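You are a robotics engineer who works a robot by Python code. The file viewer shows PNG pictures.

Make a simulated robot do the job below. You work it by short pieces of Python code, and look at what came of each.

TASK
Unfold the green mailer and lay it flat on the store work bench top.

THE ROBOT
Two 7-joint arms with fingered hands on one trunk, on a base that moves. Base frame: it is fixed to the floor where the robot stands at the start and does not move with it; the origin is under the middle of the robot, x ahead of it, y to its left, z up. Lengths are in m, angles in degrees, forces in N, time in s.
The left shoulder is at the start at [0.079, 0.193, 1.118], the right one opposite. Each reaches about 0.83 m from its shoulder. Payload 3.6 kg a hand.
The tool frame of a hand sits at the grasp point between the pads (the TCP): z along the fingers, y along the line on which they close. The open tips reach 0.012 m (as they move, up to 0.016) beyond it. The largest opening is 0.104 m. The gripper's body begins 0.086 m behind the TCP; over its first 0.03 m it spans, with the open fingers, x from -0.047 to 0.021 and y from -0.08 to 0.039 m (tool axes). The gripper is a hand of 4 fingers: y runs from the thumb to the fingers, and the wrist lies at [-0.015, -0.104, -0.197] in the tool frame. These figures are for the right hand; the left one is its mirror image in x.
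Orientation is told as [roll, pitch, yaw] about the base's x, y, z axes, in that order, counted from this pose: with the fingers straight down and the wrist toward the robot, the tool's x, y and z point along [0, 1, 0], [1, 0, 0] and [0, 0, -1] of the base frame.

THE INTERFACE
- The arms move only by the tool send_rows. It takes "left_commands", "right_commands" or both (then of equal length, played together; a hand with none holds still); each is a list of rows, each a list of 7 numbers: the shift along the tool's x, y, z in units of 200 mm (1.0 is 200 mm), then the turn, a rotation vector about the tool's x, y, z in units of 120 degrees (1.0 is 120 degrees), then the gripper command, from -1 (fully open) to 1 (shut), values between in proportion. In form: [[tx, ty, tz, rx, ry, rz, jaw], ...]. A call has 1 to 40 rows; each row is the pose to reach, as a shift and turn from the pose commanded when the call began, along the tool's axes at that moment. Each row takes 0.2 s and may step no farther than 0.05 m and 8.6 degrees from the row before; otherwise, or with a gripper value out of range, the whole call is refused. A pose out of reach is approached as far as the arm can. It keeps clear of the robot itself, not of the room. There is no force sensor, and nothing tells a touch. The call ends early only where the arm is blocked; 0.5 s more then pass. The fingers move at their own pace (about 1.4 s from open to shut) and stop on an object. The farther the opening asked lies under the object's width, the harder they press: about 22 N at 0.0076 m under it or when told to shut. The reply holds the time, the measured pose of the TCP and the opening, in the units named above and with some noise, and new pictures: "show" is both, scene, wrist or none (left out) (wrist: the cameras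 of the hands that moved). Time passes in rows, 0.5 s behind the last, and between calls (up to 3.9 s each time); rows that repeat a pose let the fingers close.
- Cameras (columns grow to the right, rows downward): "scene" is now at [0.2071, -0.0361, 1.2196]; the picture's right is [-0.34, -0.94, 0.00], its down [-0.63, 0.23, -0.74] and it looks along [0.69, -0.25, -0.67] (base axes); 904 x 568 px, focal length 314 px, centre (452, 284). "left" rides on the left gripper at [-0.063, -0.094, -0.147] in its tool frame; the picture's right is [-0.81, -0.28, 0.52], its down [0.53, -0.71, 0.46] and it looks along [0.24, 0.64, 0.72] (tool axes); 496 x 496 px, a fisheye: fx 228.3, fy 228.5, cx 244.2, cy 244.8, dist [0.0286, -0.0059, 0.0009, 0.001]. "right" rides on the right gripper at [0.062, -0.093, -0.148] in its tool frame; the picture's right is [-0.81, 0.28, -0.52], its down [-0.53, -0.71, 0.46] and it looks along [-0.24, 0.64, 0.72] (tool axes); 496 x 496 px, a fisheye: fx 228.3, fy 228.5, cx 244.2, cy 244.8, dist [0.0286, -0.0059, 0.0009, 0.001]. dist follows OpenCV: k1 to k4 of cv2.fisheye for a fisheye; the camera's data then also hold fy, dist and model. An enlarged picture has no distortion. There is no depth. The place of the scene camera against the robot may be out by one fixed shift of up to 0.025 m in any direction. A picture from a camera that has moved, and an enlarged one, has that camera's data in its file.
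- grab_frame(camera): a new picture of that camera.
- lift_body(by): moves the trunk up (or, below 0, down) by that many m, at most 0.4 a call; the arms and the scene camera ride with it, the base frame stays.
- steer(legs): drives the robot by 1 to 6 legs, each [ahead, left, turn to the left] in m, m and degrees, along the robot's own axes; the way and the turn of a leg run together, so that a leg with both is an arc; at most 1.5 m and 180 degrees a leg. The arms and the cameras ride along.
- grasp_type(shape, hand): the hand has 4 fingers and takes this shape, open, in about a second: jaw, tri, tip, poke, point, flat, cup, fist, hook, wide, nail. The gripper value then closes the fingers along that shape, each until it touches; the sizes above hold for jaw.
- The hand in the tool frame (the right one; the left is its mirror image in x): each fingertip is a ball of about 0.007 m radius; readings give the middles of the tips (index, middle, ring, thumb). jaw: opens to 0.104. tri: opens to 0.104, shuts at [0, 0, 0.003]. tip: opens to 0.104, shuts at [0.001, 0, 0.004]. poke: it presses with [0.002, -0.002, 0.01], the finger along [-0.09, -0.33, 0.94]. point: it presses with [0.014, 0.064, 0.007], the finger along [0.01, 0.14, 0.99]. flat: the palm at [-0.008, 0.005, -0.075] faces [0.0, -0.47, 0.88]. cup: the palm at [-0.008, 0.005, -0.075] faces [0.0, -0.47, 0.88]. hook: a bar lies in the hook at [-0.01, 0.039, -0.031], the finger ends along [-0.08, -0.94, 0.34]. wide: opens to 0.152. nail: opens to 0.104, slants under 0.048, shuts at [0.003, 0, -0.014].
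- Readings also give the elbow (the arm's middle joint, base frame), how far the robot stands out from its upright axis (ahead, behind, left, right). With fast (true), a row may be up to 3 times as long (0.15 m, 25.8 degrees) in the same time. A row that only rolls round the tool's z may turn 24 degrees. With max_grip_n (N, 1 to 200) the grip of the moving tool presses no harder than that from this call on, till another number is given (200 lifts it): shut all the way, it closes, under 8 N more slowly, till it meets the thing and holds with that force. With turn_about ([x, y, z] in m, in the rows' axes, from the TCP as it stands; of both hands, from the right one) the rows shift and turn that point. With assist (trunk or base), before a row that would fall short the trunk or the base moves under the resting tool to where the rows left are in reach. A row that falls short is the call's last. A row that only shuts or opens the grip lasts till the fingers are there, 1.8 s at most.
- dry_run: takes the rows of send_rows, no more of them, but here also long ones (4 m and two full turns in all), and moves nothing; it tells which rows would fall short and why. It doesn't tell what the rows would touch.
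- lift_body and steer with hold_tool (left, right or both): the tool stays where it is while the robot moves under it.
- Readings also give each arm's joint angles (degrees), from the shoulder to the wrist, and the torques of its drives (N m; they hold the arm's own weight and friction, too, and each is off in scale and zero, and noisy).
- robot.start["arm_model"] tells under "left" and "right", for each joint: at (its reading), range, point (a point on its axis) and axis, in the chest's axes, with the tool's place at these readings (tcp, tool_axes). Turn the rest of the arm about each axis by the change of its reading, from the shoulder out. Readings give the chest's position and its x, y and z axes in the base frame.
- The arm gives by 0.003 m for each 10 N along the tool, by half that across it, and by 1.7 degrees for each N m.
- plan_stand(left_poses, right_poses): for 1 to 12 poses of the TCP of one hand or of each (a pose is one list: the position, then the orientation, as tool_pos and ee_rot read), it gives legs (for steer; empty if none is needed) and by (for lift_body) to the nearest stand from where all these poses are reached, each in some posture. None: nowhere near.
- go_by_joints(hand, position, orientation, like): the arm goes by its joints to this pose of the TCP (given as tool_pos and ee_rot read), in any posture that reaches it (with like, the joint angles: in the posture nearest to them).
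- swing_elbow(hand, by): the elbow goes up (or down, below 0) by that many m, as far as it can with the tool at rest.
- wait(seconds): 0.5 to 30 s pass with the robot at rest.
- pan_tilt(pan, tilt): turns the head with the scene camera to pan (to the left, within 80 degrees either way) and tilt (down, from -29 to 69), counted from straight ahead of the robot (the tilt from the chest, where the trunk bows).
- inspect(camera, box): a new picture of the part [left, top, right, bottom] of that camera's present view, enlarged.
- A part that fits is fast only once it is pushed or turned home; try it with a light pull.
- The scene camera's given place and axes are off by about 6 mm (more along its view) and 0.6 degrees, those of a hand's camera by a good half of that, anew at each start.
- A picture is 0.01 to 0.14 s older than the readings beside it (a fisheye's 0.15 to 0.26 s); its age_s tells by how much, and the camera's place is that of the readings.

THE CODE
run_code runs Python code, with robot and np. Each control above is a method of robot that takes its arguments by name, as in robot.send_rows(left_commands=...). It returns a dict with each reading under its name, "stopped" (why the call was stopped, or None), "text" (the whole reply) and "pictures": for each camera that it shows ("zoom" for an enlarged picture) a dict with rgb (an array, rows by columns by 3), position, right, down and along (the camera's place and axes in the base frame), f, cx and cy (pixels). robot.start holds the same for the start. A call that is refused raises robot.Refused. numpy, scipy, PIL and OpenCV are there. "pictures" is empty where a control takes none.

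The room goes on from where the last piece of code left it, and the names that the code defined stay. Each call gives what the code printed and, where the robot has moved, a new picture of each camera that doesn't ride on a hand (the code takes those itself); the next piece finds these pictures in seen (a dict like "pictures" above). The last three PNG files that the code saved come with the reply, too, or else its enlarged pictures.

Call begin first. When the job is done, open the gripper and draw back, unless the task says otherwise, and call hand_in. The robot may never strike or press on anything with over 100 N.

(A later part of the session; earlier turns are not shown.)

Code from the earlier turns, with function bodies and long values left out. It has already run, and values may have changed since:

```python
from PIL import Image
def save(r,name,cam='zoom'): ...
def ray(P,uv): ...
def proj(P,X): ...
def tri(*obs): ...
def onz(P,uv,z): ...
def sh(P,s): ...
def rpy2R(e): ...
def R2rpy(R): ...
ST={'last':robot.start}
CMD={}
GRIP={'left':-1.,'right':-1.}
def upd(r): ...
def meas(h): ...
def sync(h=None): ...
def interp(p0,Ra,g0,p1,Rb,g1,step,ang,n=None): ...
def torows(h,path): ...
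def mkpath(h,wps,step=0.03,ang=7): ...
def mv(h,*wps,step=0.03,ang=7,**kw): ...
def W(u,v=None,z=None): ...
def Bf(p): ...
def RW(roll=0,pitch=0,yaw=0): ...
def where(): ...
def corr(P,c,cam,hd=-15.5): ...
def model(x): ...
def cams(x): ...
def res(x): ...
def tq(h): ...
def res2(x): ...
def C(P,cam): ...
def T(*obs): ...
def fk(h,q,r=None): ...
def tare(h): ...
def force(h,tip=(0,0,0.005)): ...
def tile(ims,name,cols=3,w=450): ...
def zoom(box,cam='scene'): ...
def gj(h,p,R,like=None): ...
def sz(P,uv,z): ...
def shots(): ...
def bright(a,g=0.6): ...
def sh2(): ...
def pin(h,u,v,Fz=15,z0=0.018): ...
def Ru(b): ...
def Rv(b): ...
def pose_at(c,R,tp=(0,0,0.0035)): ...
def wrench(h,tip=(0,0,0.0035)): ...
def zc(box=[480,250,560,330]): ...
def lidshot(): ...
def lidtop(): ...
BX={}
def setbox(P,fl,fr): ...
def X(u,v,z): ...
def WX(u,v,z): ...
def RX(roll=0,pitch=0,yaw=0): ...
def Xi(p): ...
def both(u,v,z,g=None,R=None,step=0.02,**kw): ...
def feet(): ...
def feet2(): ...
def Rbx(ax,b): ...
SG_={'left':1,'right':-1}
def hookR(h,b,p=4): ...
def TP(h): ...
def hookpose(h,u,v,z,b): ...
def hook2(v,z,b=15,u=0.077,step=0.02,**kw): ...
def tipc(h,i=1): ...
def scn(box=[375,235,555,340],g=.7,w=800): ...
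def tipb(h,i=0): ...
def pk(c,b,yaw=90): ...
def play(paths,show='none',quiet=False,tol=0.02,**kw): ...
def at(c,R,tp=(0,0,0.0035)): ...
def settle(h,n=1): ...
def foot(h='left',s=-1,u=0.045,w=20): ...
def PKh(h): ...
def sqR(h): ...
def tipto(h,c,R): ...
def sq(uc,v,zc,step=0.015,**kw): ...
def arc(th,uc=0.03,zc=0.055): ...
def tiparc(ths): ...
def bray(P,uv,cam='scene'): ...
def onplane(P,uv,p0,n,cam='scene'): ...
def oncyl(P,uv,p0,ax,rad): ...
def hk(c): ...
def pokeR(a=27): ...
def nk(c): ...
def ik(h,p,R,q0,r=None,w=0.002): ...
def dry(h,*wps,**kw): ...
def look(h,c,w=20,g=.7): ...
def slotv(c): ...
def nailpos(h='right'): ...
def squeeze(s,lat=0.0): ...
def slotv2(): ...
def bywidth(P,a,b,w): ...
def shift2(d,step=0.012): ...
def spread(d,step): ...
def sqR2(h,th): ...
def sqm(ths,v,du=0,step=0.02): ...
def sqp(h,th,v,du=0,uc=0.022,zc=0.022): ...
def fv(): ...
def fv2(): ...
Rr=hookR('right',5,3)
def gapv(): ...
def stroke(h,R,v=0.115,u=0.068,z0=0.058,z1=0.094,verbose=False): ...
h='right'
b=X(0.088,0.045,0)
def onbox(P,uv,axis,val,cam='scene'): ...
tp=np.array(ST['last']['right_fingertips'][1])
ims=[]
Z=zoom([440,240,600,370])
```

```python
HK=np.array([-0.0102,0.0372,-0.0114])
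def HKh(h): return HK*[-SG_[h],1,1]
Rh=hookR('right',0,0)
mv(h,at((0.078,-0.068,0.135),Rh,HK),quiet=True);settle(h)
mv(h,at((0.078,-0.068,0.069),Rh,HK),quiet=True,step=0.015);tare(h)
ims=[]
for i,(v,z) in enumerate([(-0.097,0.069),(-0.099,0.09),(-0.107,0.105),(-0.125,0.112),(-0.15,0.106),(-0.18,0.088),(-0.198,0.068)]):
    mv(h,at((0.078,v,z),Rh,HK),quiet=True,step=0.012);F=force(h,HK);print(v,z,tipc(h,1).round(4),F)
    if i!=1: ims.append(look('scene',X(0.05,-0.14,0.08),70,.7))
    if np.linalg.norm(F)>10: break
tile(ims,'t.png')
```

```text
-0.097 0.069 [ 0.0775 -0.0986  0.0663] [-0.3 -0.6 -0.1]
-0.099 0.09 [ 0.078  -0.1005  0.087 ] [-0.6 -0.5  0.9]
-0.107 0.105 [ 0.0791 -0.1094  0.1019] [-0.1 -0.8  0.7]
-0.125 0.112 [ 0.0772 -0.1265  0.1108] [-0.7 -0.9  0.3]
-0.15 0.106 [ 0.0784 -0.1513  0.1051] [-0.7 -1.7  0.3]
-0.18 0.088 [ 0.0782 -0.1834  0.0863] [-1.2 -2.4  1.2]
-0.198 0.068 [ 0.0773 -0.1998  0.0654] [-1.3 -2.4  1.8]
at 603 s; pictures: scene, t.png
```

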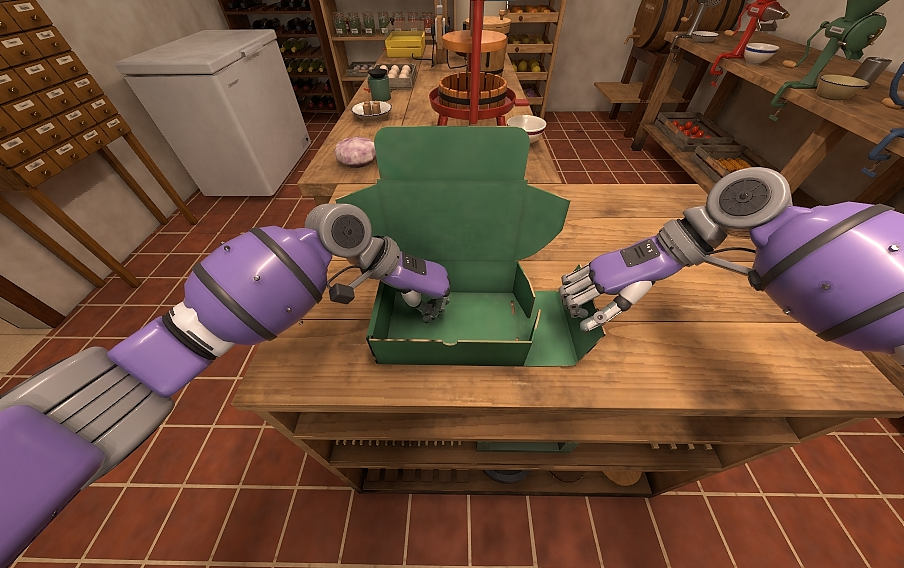

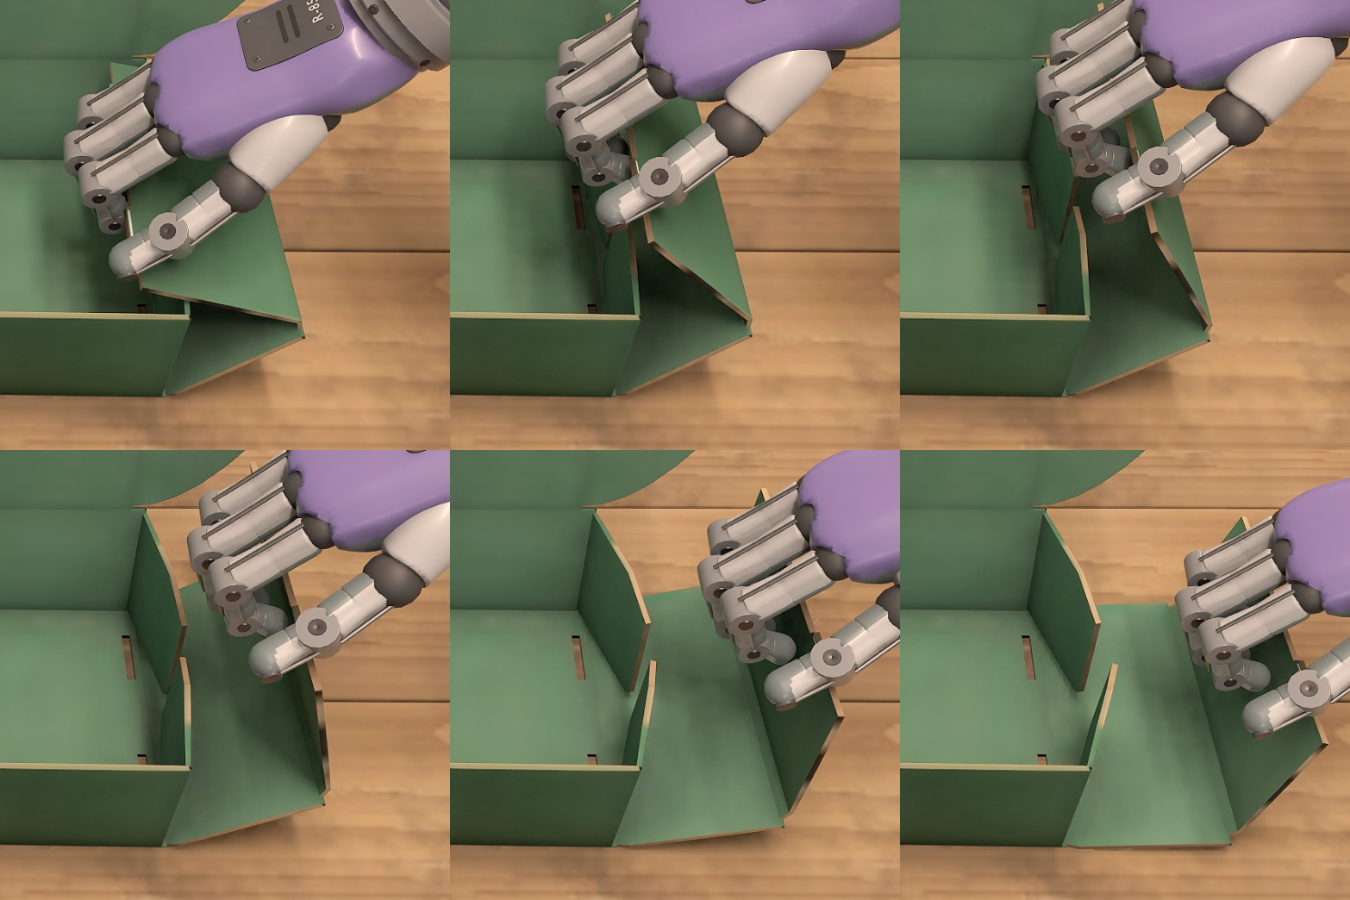

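```python
ims=[]
for i,(v,z) in enumerate([(-0.22,0.064),(-0.243,0.05),(-0.257,0.032),(-0.262,0.018),(-0.262,0.012),(-0.262,0.009),(-0.262,0.006)]):
    mv(h,at((0.078,v,z),Rh,HK),quiet=True,step=0.012);F=force(h,HK);print(v,z,tipc(h,1).round(4),F)
    if i in(1,3): ims.append(look('scene',X(0.05,-0.2,0.03),60,.7))
    if np.linalg.norm(F)>10: break
ims.append(look('scene',X(0.05,-0.2,0.03),60,.7))
mv(h,at((0.078,-0.24,0.10),Rh,HK),quiet=True,step=0.015)
ims.append(look('scene',X(0.05,-0.2,0.03),60,.7))
robot.wait(seconds=2)
ims.append(look('scene',X(0.05,-0.2,0.03),60,.7))
ims.append(look('right',X(0.03,-0.22,0.01),70,.7))
tile(ims,'t.png')
```

```text
-0.22 0.064 [ 0.0765 -0.2232  0.0606] [-1.3 -2.5  1.3]
-0.243 0.05 [ 0.0779 -0.2461  0.0466] [-1.2 -2.1  0.6]
-0.257 0.032 [ 0.0783 -0.2578  0.0309] [-1.5 -2.2  1.2]
-0.262 0.018 [ 0.0778 -0.2637  0.016 ] [-1.6 -2.2  1.2]
-0.262 0.012 [ 0.0766 -0.2662  0.0106] [-1.9 -2.3  1.4]
-0.262 0.009 [ 0.077  -0.2667  0.0089] [-2.5 -2.3 -1.2]
-0.262 0.006 [ 0.0791 -0.263   0.0092] [-1.8 -2.2 -3.5]
at 612 s; pictures: scene, t.png
```

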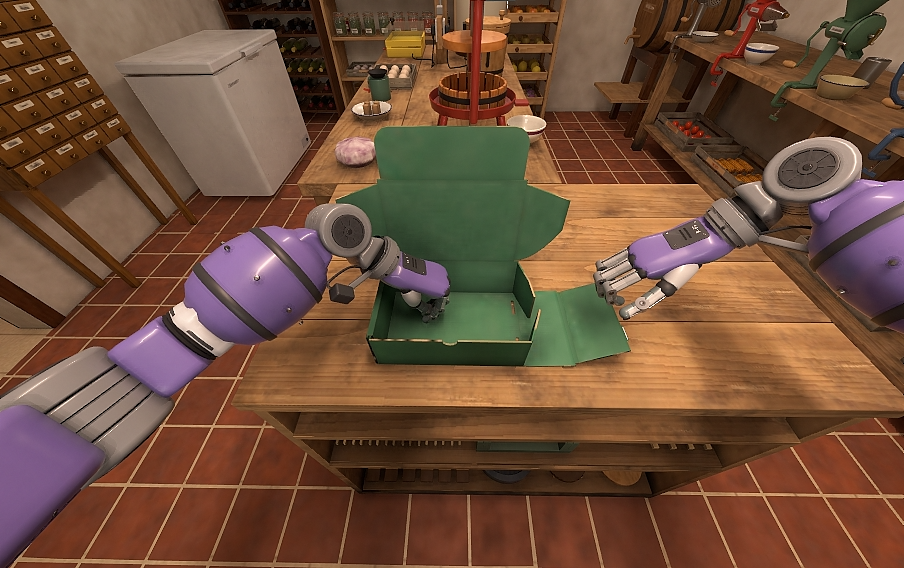

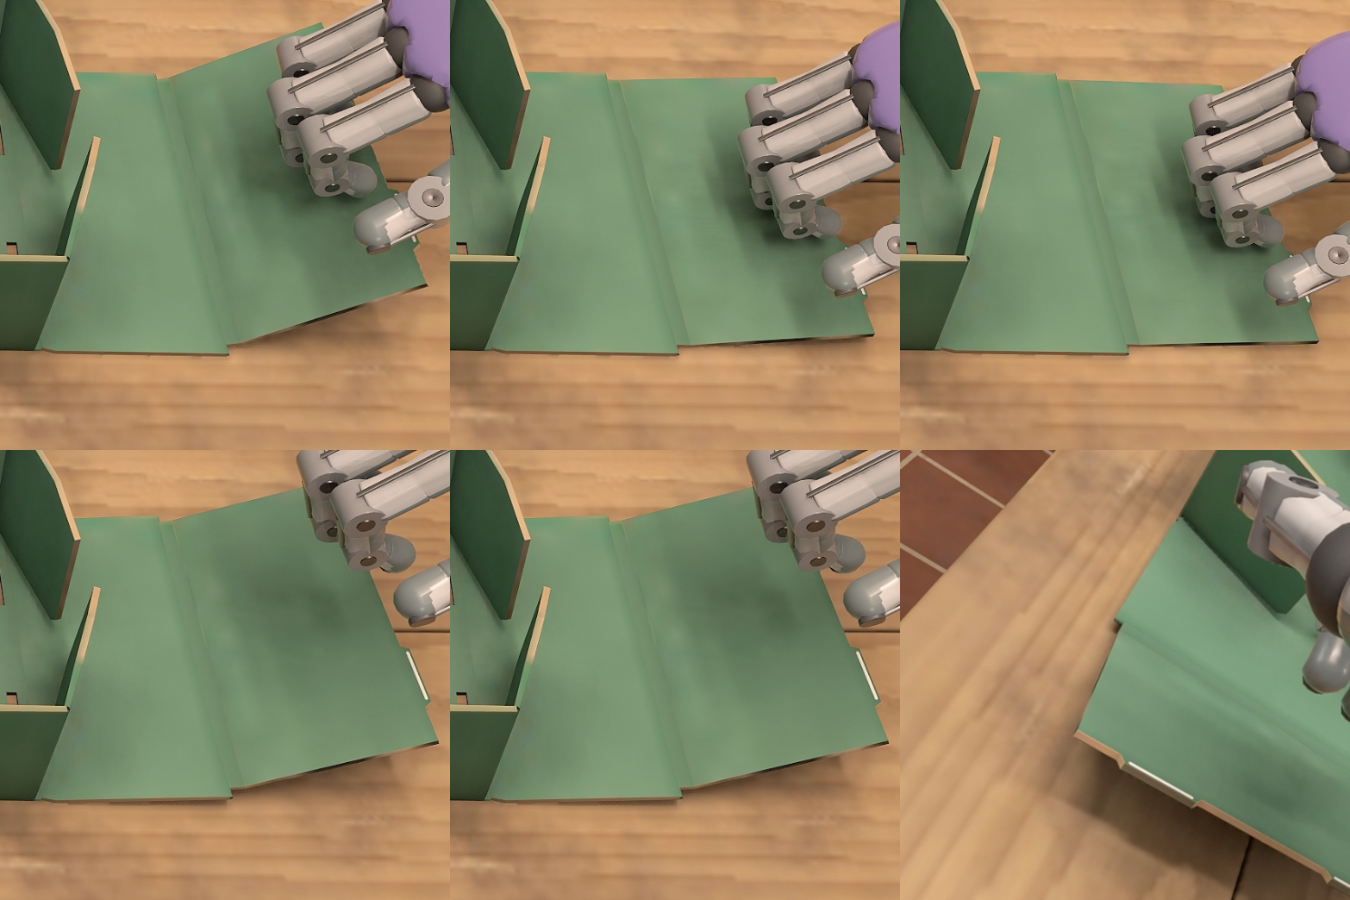

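```python
r=upd(robot.grasp_type(shape='jaw',hand='right'));GRIP['right']=-1
mv('right',(CMD['right'][0]+[0,0,0.03],None,1),quiet=True)
mv('left',(WX(0.088,0.045,0.02),),quiet=True,step=0.008)
mv('left',(WX(0.08,0.045,0.125),),quiet=True,step=0.025)
Rl=hookR('left',5,3)
mv('left',at((0.068,0.115,0.125),Rl)+(0.55,),quiet=True)
Rp=RX(0,0,80)
dry('right',(WX(0.088,-0.06,0.14),Rp),(WX(0.088,0.025,0.12),Rp),(WX(0.088,0.025,0.01),Rp))
Z=zoom([350,250,560,390]);Image.fromarray(bright(Z['rgb'],.7)).save('z.png')
```

```text
every row is in reach
right fingertips at the last pose, as now bent (base frame): [[0.586, -0.181, 0.823], [0.581, -0.224, 0.829], [0.608, -0.211, 0.829], [0.576, -0.204, 0.835]]
at 619 s; pictures: scene, z.png
```

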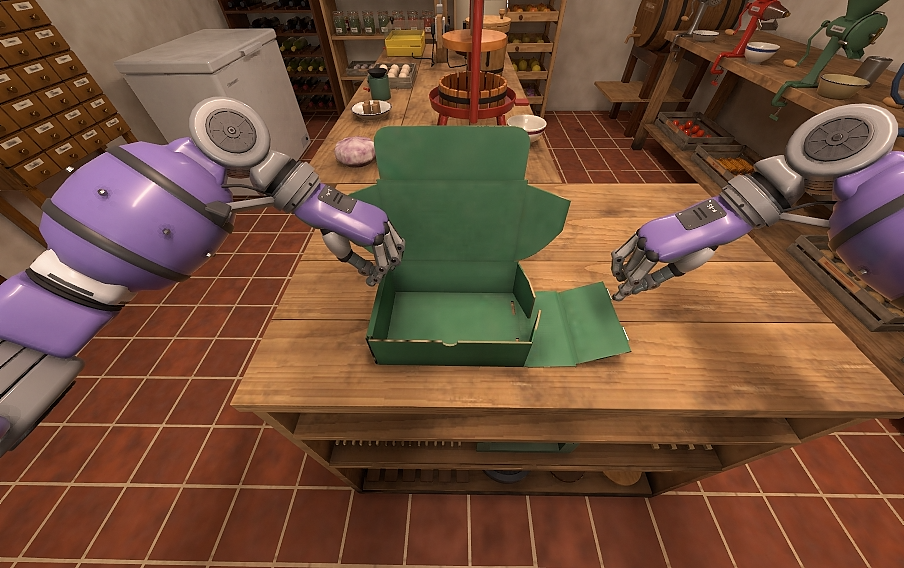

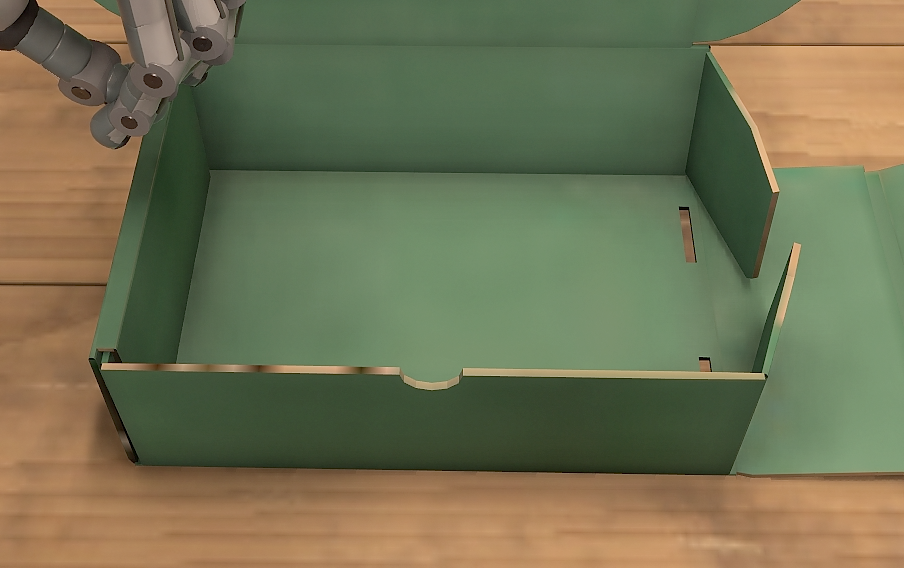

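```python
setbox(Z,(131,463),(735,475))
mv('right',(WX(0.088,-0.06,0.14),Rp),(WX(0.088,0.025,0.12),Rp),(WX(0.088,0.025,0.03),Rp),quiet=True);settle('right')
b=X(0.088,0.025,0);pin('right',b[0],b[1],28)
def gapl(): return [look('right',X(0.022,0.11,0.004),11,.5),look('scene',X(0.003,0.113,0.077),6,.6)]
ims=gapl()
settle('left')
stroke('left',Rl)
ims+=gapl()
ims.append(look('right',X(0.05,0.10,0.04),60,.6))
tile(ims,'t.png')
```

```text
[-0.0371 -0.0256  0.    ] -0.7672746504572284 0.23843513237865308
STOP None {'right': (array([ 0.0527, -0.0002,  0.0133]), array([ 0.0512, -0.0018, -0.009 ]))}
Traceback (most recent call last):
  File "code106", line 3, in <module>
    b=X(0.088,0.025,0);pin('right',b[0],b[1],28)
                       ~~~^^^^^^^^^^^^^^^^^^^^^^
  File "code32", line 6, in pin
    mv(h,(W(u,v,z),),quiet=True);F=force(h)
    ~~^^^^^^^^^^^^^^^^^^^^^^^^^^
  File "code5", line 48, in mv
    return play({h:mkpath(h,wps,step,ang)},**kw)
  File "code49", line 25, in play
    raise RuntimeError('move fell short')
RuntimeError: move fell short
at 630 s; pictures: scene
```

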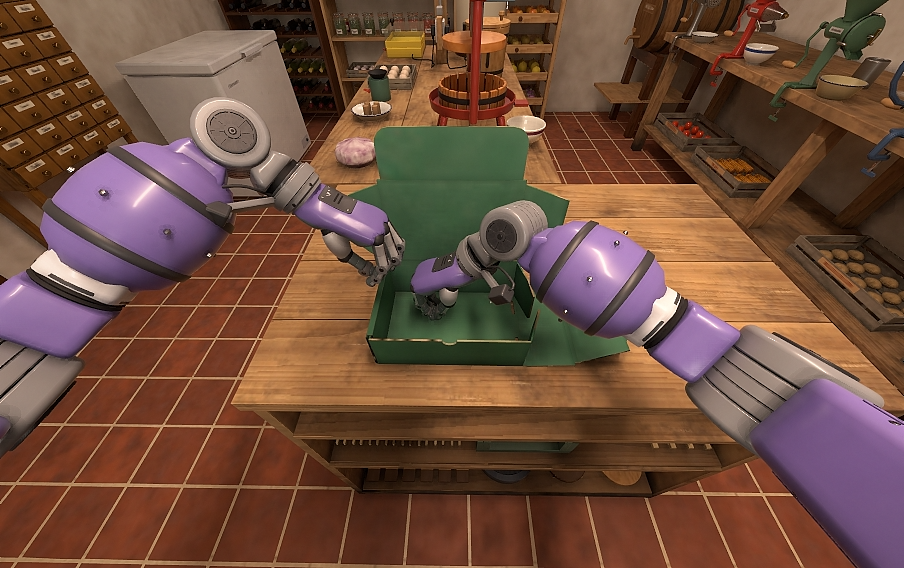

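```python
upd(robot.wait(seconds=0.5));print(force('right'),Bf(meas('right')[0]),Bf(CMD['right'][0]),ST['last']['right_fingertips'])
```

```text
[  3.9   2.3 -30.6] [ 0.0528 -0.0001  0.0133] [ 0.0527 -0.0002  0.0133] [[0.0024, 0.0055, 0.0022], [-0.0096, 0.0016, 0.0027], [-0.0277, 0.0038, 0.0001], [-0.0011, -0.0013, 0.002]]
at 632 s; pictures: scene
```

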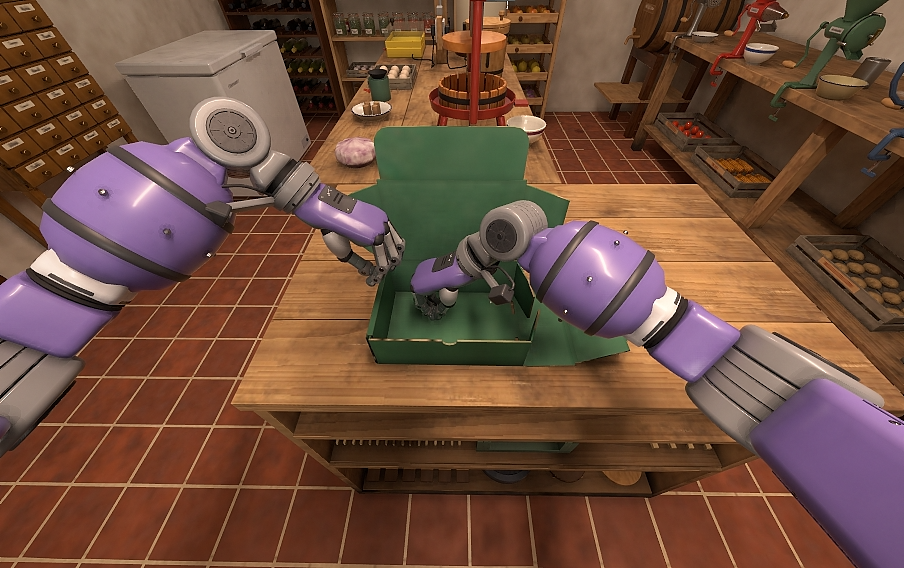

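```python
CMD['right']=(W(0.0512,-0.0018,-0.009),Rp)
def gapl(): return [look('right',X(0.022,0.11,0.004),11,.5),look('scene',X(0.003,0.113,0.077),6,.6)]
ims=gapl()
ims.append(look('right',X(0.05,0.10,0.04),60,.6))
settle('left')
stroke('left',Rl)
ims+=gapl()
ims.append(look('right',X(0.05,0.10,0.04),60,.6))
tile(ims,'t.png')
```

```text
at 647 s; pictures: scene, t.png
```

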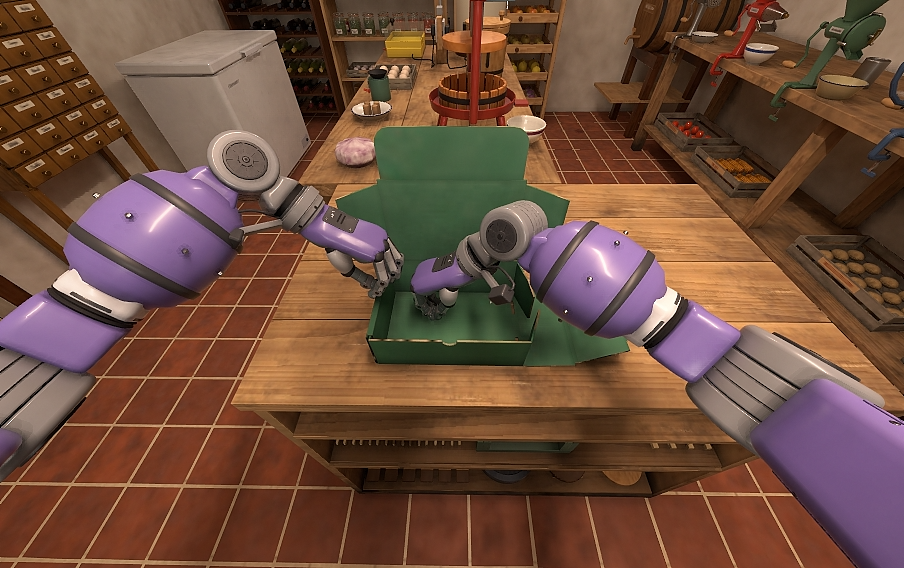

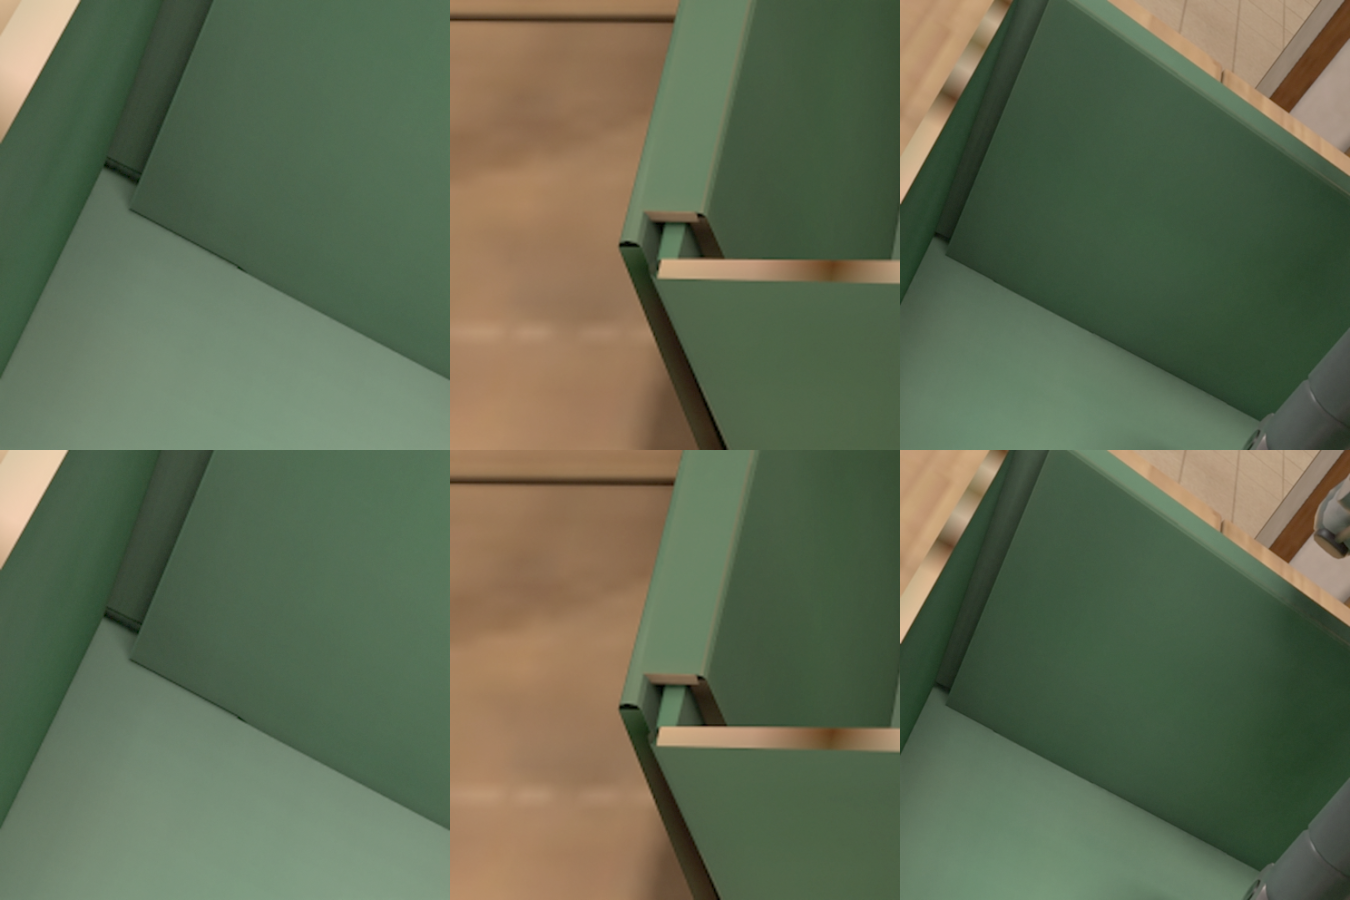

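```python
mv('right',(CMD['right'][0]-[0,0,0.005],),quiet=True,tol=0.04);print(force('right'))
h='left'
mv(h,at((0.068,0.115,0.058),Rl)+(0.55,),quiet=True,step=0.02);tare(h)
ims=[]
mv(h,at((0.068,0.116,0.060),Rl)+(1,),quiet=True);print(force(h),ST['last']['left_finger_gap'],[tipc(h,i).round(4) for i in range(4)])
for v,z in [(0.122,0.066),(0.126,0.072),(0.126,0.078),(0.126,0.083),(0.126,0.088),(0.126,0.092)]:
    mv(h,at((0.068,v,z),Rl),quiet=True,step=0.003,tol=0.04);print(v,z,force(h),ST['last']['left_finger_gap'],tipc(h,1).round(4),tipc(h,3).round(4))
    ims+=gapl()
mv(h,(None,None,0.4),quiet=True)
mv(h,at((0.068,0.115,0.094),Rl),quiet=True)
ims+=gapl()
tile(ims[0::2]+[ims[0]*0]+ims[1::2],'t.png',4,340)
```

```text
[  3.    2.8 -37.2]
STOP None {'left': (array([0.0358, 0.0888, 0.0837]), array([0.0327, 0.0898, 0.0635]))}
Traceback (most recent call last):
  File "code109", line 5, in <module>
    mv(h,at((0.068,0.116,0.060),Rl)+(1,),quiet=True);print(force(h),ST['last']['left_finger_gap'],[tipc(h,i).round(4) for i in range(4)])
    ~~^^^^^^^^^^^^^^^^^^^^^^^^^^^^^^^^^^^^^^^^^^^^^^
  File "code5", line 48, in mv
    return play({h:mkpath(h,wps,step,ang)},**kw)
  File "code49", line 25, in play
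    raise RuntimeError('move fell short')
RuntimeError: move fell short
at 651 s; pictures: scene
```

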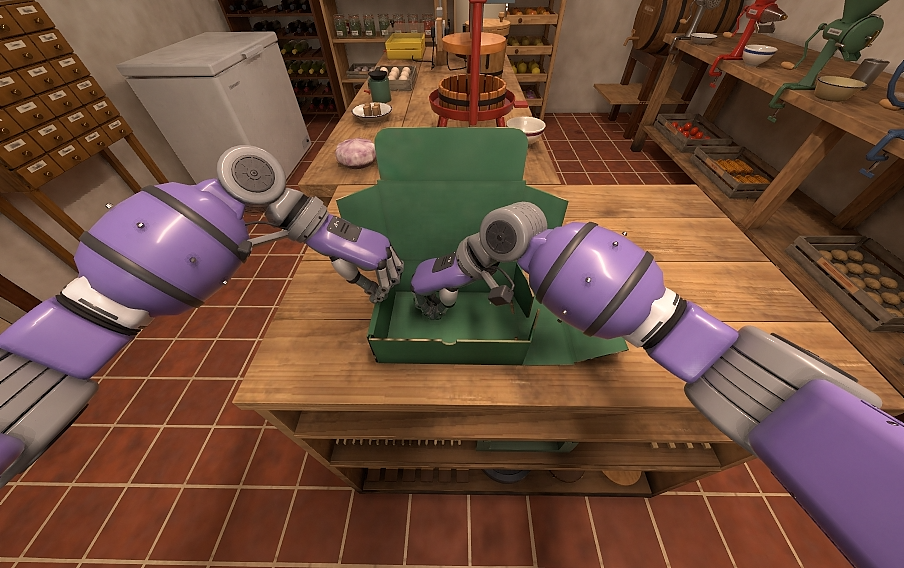

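```python
print(ST['last']['left_finger_gap'],ST['last']['left_fingertips'],[tipc(h,i).round(4) for i in range(4)])
CMD['left']=at((0.068,0.116,0.060),Rl)
ims=[look('right',X(0.06,0.115,0.085),35,.6)]
mv(h,at((0.068,0.116,0.10),Rl),quiet=True,step=0.012)
mv(h,(None,None,0.4),quiet=True);upd(robot.wait(seconds=0.5))
print(ST['last']['left_finger_gap'],[tipc(h,i).round(4) for i in range(4)],settle(h))
ims+=[look('right',X(0.06,0.115,0.085),35,.6),look('scene',X(0.06,0.115,0.085),25,.6)]+gapl()
tile(ims,'t.png')
```

```text
0.0 [[-0.0055, -0.0042, -0.0034], [0.0097, -0.0051, -0.004], [0.0265, 0.0126, 0.0002], [0.0007, 0.0092, -0.0026]] [array([0.0661, 0.12  , 0.0869]), array([0.0813, 0.1206, 0.0868]), array([0.0976, 0.1022, 0.0838]), array([0.072 , 0.1064, 0.0872])]
0.0122 [array([0.0649, 0.1192, 0.1062]), array([0.0811, 0.1214, 0.1089]), array([0.0977, 0.0939, 0.1041]), array([0.0711, 0.1081, 0.1109])] [ 0.0002 -0.0004  0.0006]
at 659 s; pictures: scene, t.png
```

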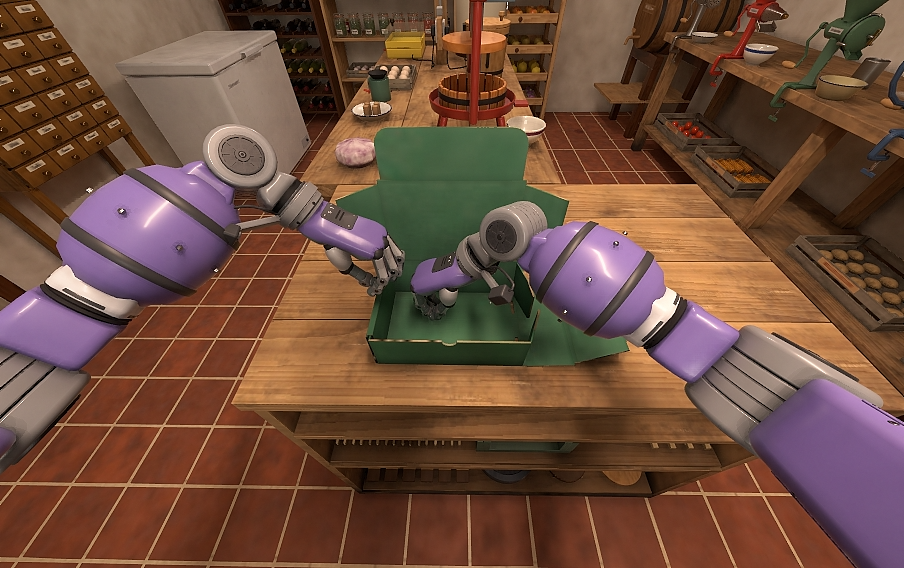

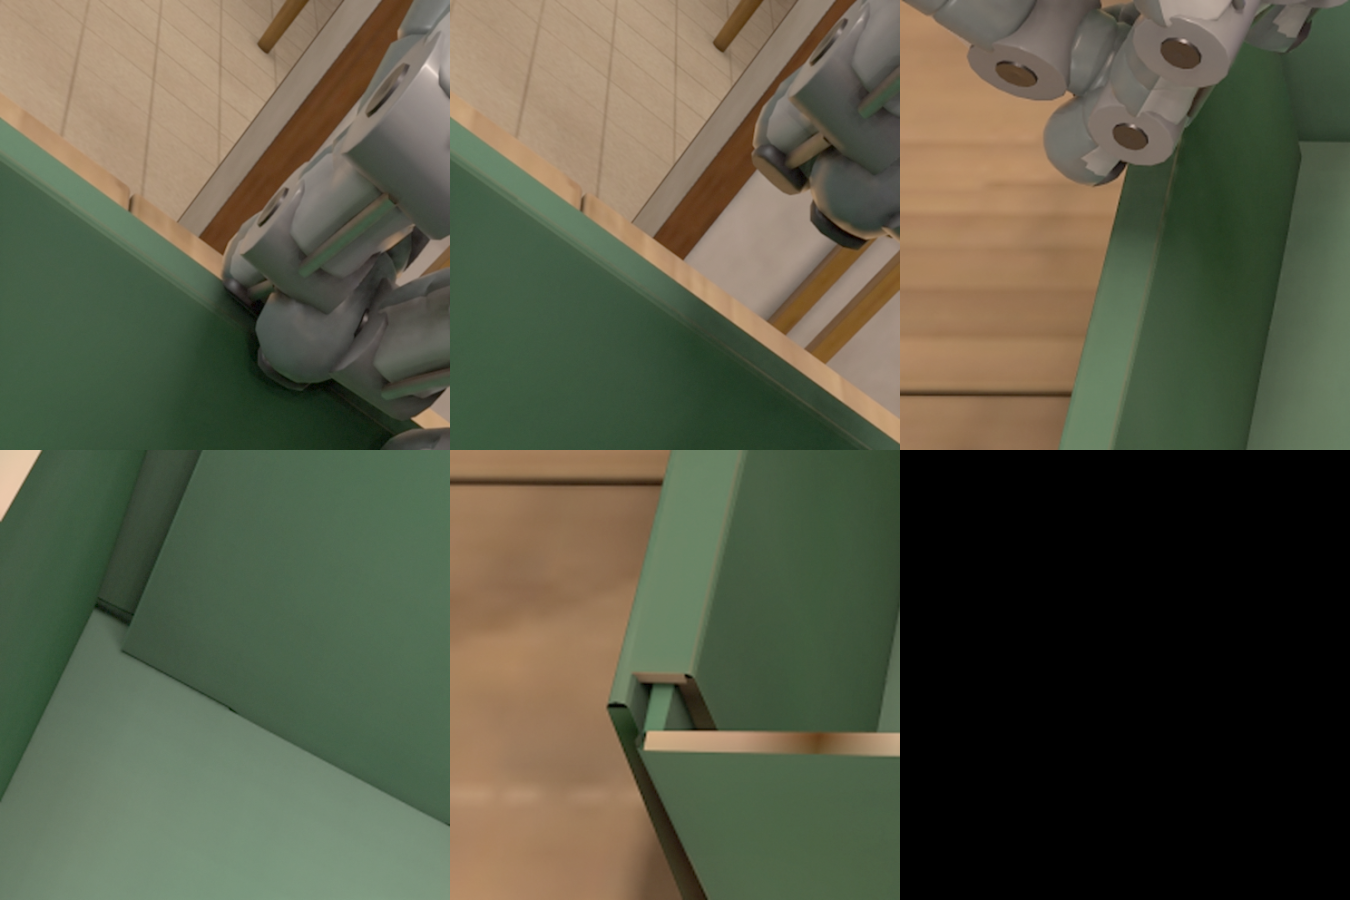

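```python
mv(h,at((0.068,0.135,0.135),Rl),quiet=True)
mv(h,(None,None,-1),quiet=True);upd(robot.wait(seconds=1));print(ST['last']['left_finger_gap'],ST['last']['left_fingertips'])
if ST['last']['left_finger_gap']<0.09:
    r=upd(robot.grasp_type(shape='flat',hand='left'));GRIP['left']=-1;print(r['left_fingertips'])
    r=upd(robot.grasp_type(shape='jaw',hand='left'));upd(robot.wait(seconds=0.5));print(ST['last']['left_fingertips'])
```

```text
0.0961 [[-0.0064, 0.0558, 0.0032], [0.0106, 0.0597, 0.0039], [0.0279, 0.0588, 0.0004], [0.0001, -0.0601, 0.0013]]
at 668 s; pictures: scene
```

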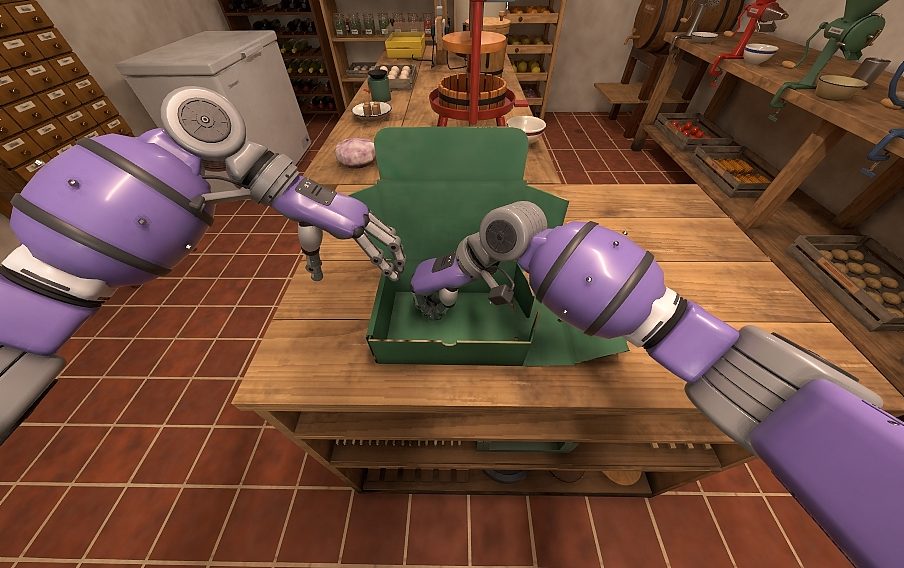

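```python
mv(h,(None,None,0.5),quiet=True);upd(robot.wait(seconds=0.5));print(ST['last']['left_fingertips'])
mv(h,at((0.068,0.115,0.10),Rl),quiet=True);settle(h)
ims=gapl()
stroke('left',Rl);upd(robot.wait(seconds=0.5));print(ST['last']['left_fingertips'],force('right'))
ims+=gapl()
ims.append(look('right',X(0.05,0.10,0.04),60,.6))
tile(ims,'t.png')
```

```text
[[-0.0059, 0.0205, 0.0037], [0.0112, 0.0202, 0.0045], [0.0279, 0.0209, 0.0002], [0.0002, -0.0203, 0.0034]]
EXTRA {'stopped in row 9 (right hand)': 'the arm was blocked; the commanded pose is now the measured one'}
left err [  1.2  -0.5 -28.6] mm 0.6 deg gap 0.0073 q [76.5, 35.0, -44.6, 84.1, 92.5, -84.0, -57.6]
STOP stopped in row 9 (right hand): the arm was blocked; the commanded pose is now the measured one {'left': (array([0.0339, 0.0886, 0.0688]), array([0.0326, 0.0888, 0.0975]))}
Traceback (most recent call last):
  File "code112", line 4, in <module>
    stroke('left',Rl);upd(robot.wait(seconds=0.5));print(ST['last']['left_fingertips'],force('right'))
    ~~~~~~^^^^^^^^^^^
  File "code94", line 10, in stroke
    r=play({h:path},quiet=True)
  File "code49", line 25, in play
    raise RuntimeError('move fell short')
RuntimeError: move fell short
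at 677 s; pictures: scene, 1232_zoom.png, 1234_zoom.png
```

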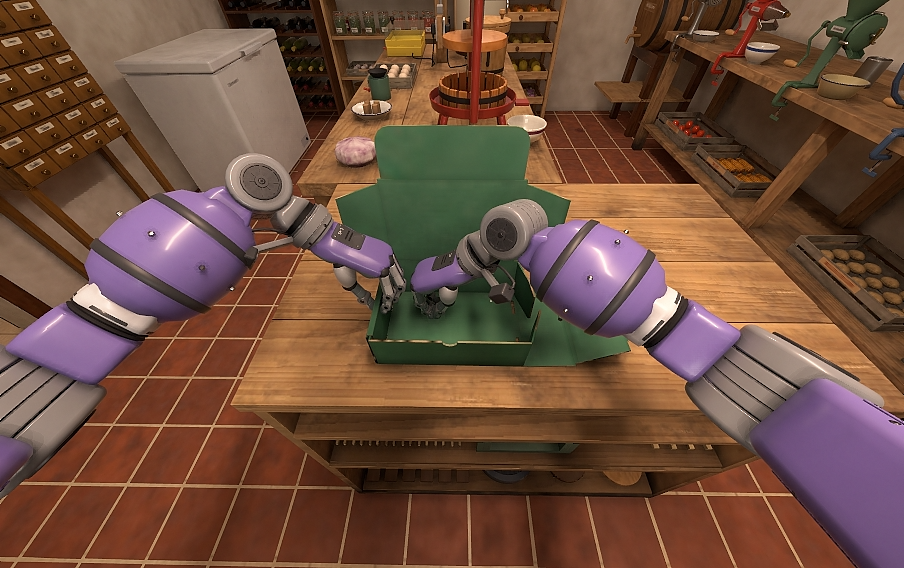

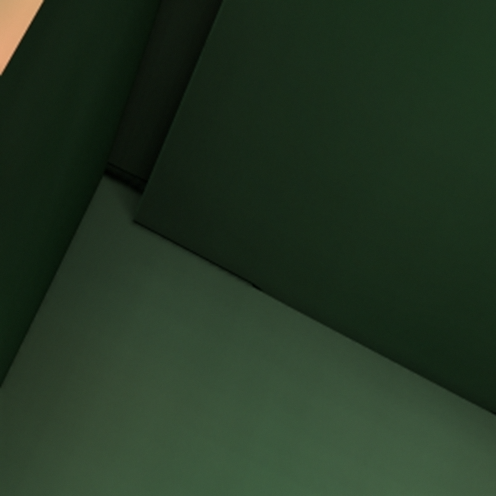

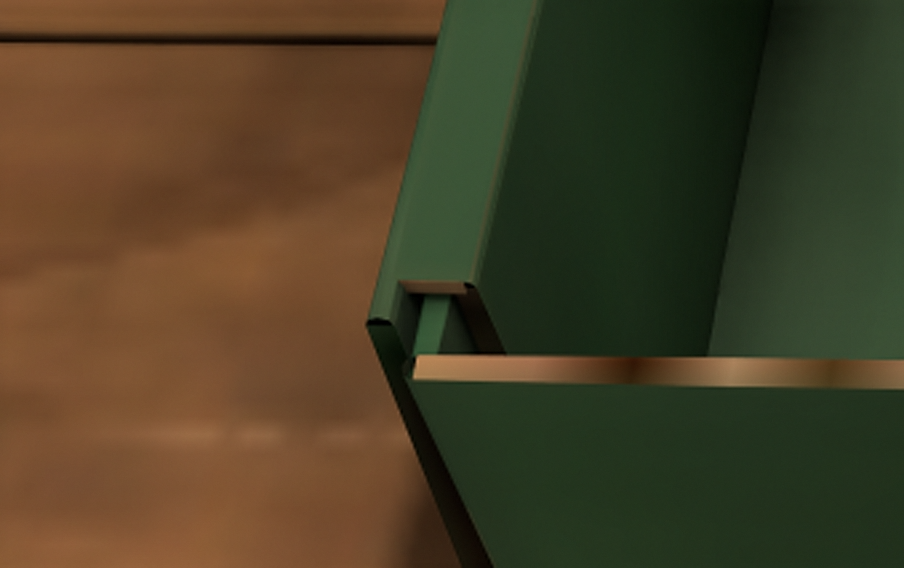

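```python
upd(robot.wait(seconds=0.5));sync();GRIP['left']=1;where();print(force('right'))
p=Bf(CMD['right'][0])
for z in (0.006,0.0,-0.005,-0.008):
    mv('right',(W(p[0],p[1],z),),quiet=True,tol=0.04)
print(force('right'),Bf(meas('right')[0]))
tare(h);ims=gapl()
for z in (0.072,0.077,0.082,0.087,0.092,0.096):
    mv(h,at((0.068,0.116,z),Rl),quiet=True,step=0.002,tol=0.04);print(z,force(h),ST['last']['left_finger_gap'],tipc(h,1).round(4),tipc(h,3).round(4),force('right'))
    ims+=gapl()
    if ST['last']['left_finger_gap']<0.002: break
mv(h,(None,None,0.5),quiet=True)
ims+=gapl()
tile(ims[0::2]+ims[1::2],'t.png',4,340)
```

```text
left [0.0339 0.0891 0.0684] [ -3.3  -4.5 -91.6] elbow [-0.1905  0.333   0.2065]
right [0.0554 0.0025 0.0154] [-0.6 -1.4 78.3] elbow [-0.1557 -0.3115  0.1923]
[-0.6 -0.1 -2.4]
[  4.7   3.9 -38.2] [0.0568 0.0039 0.0127]
0.072 [-3.5  3.1 14.6] 0.0068 [0.0801 0.1065 0.0677] [0.0691 0.126  0.0678] [  5.5   2.7 -37.7]
0.077 [-0.6  1.4 16.4] 0.0056 [0.0779 0.1056 0.0705] [0.0673 0.1249 0.0703] [  5.2   2.8 -37.3]
0.082 [ 1.3  2.5 19.8] 0.0055 [0.0761 0.1061 0.0738] [0.0656 0.1254 0.0737] [  5.1   2.6 -36.7]
0.087 [ 6.5  0.9 -1.5] 0.0 [0.0768 0.1094 0.0873] [0.0664 0.1182 0.0896] [  2.8   2.2 -36.2]
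at 685 s; pictures: scene, t.png
```

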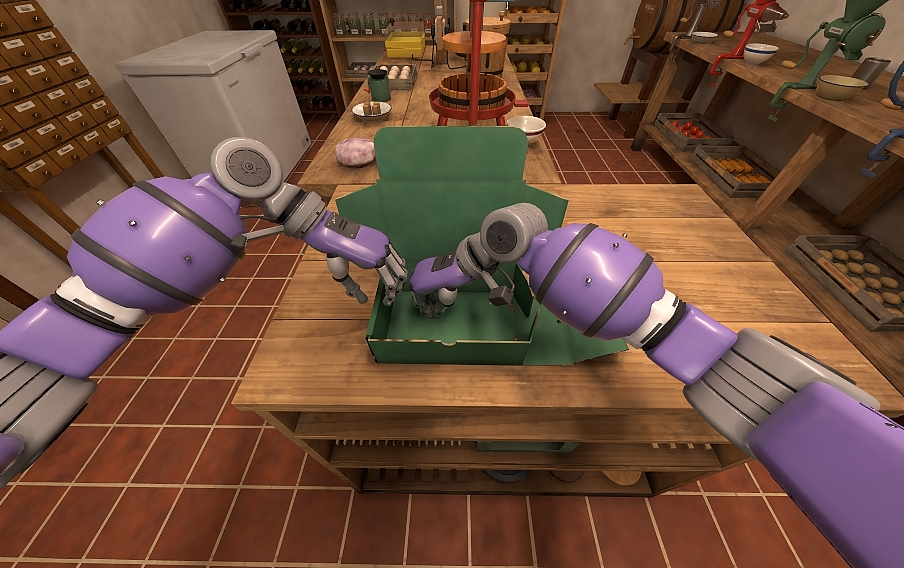

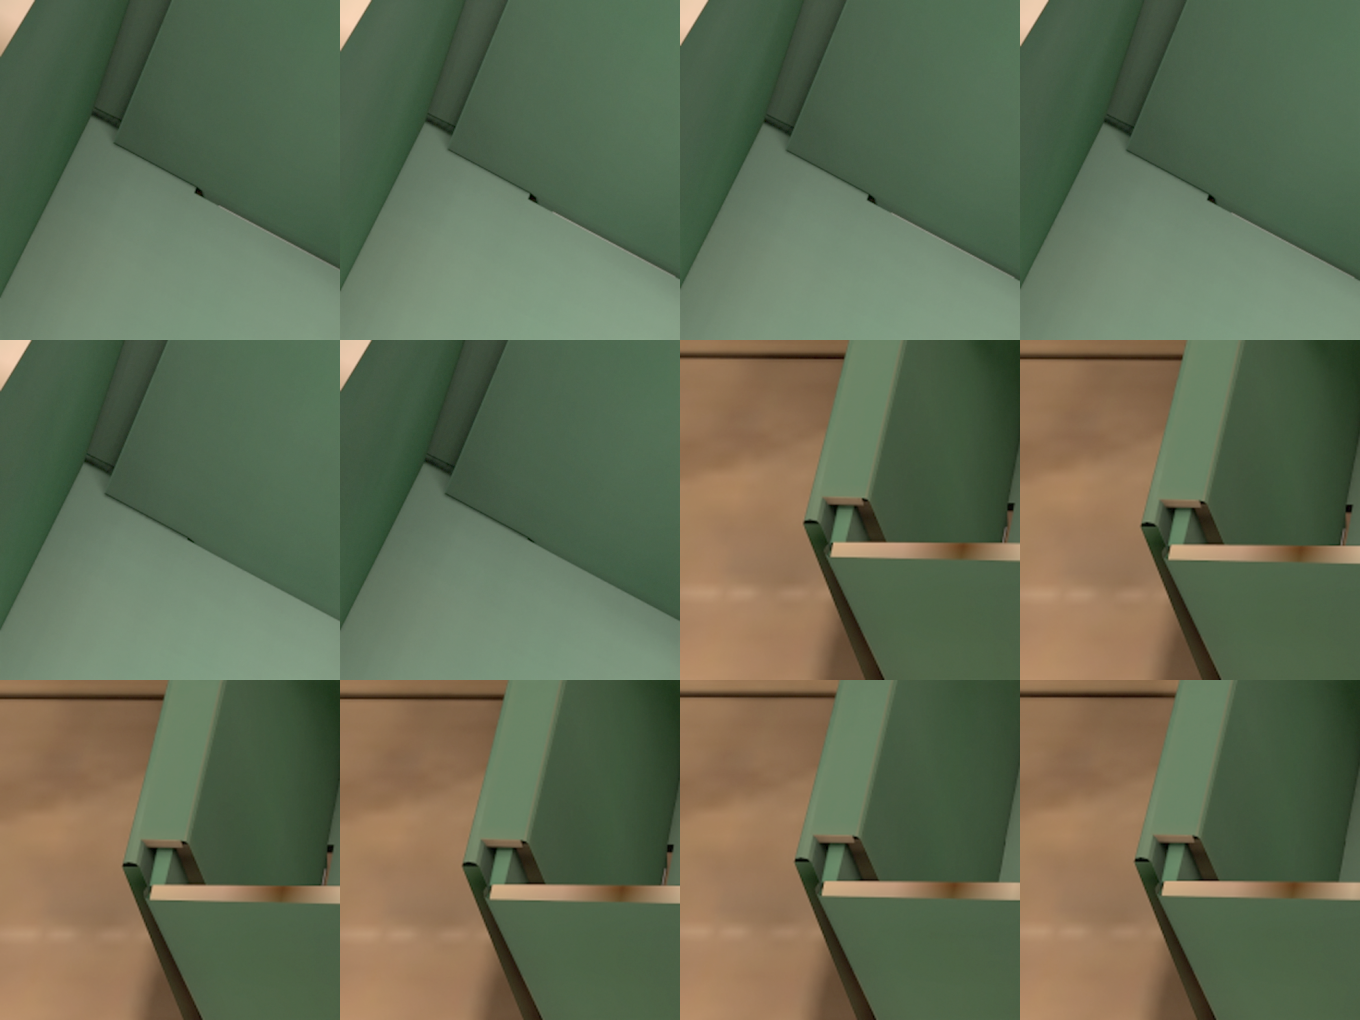

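```python
def reopen(h,g=0.5):
    mv(h,(None,None,g),quiet=True);upd(robot.wait(seconds=0.5))
    if ST['last'][h+'_finger_gap']<0.018:
        print('tangled');mv(h,(None,None,-0.6),quiet=True);upd(robot.wait(seconds=0.5));mv(h,(None,None,g),quiet=True)
ims=[]
for k in range(3):
    reopen(h)
    stroke('left',Rl,v=0.116)
    ims+=gapl()
tile(ims[0::2]+ims[1::2],'t.png',3,450)
```

```text
at 707 s; pictures: scene, t.png
```

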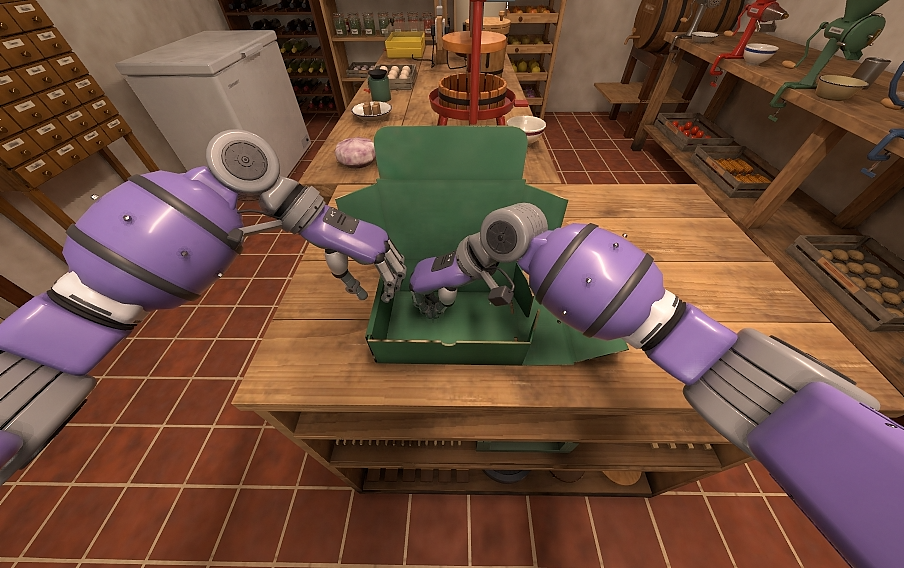

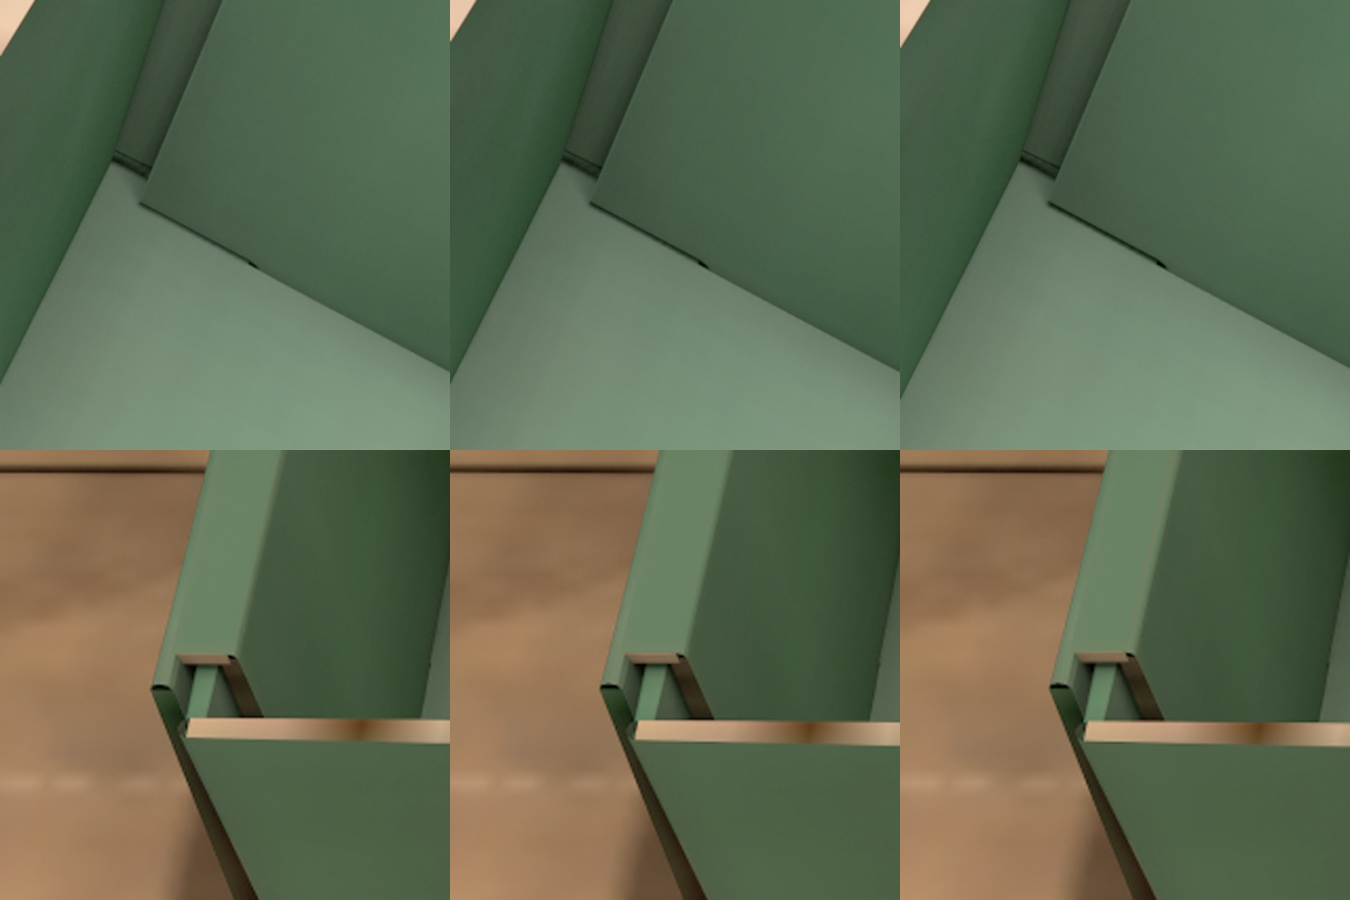

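```python
ims=[]
for k in range(3):
    reopen(h)
    stroke('left',Rl,v=0.116)
    ims+=gapl()
tile(ims[0::2]+ims[1::2],'t.png',3,450)
```

```text
tangled
at 741 s; pictures: scene, t.png
```

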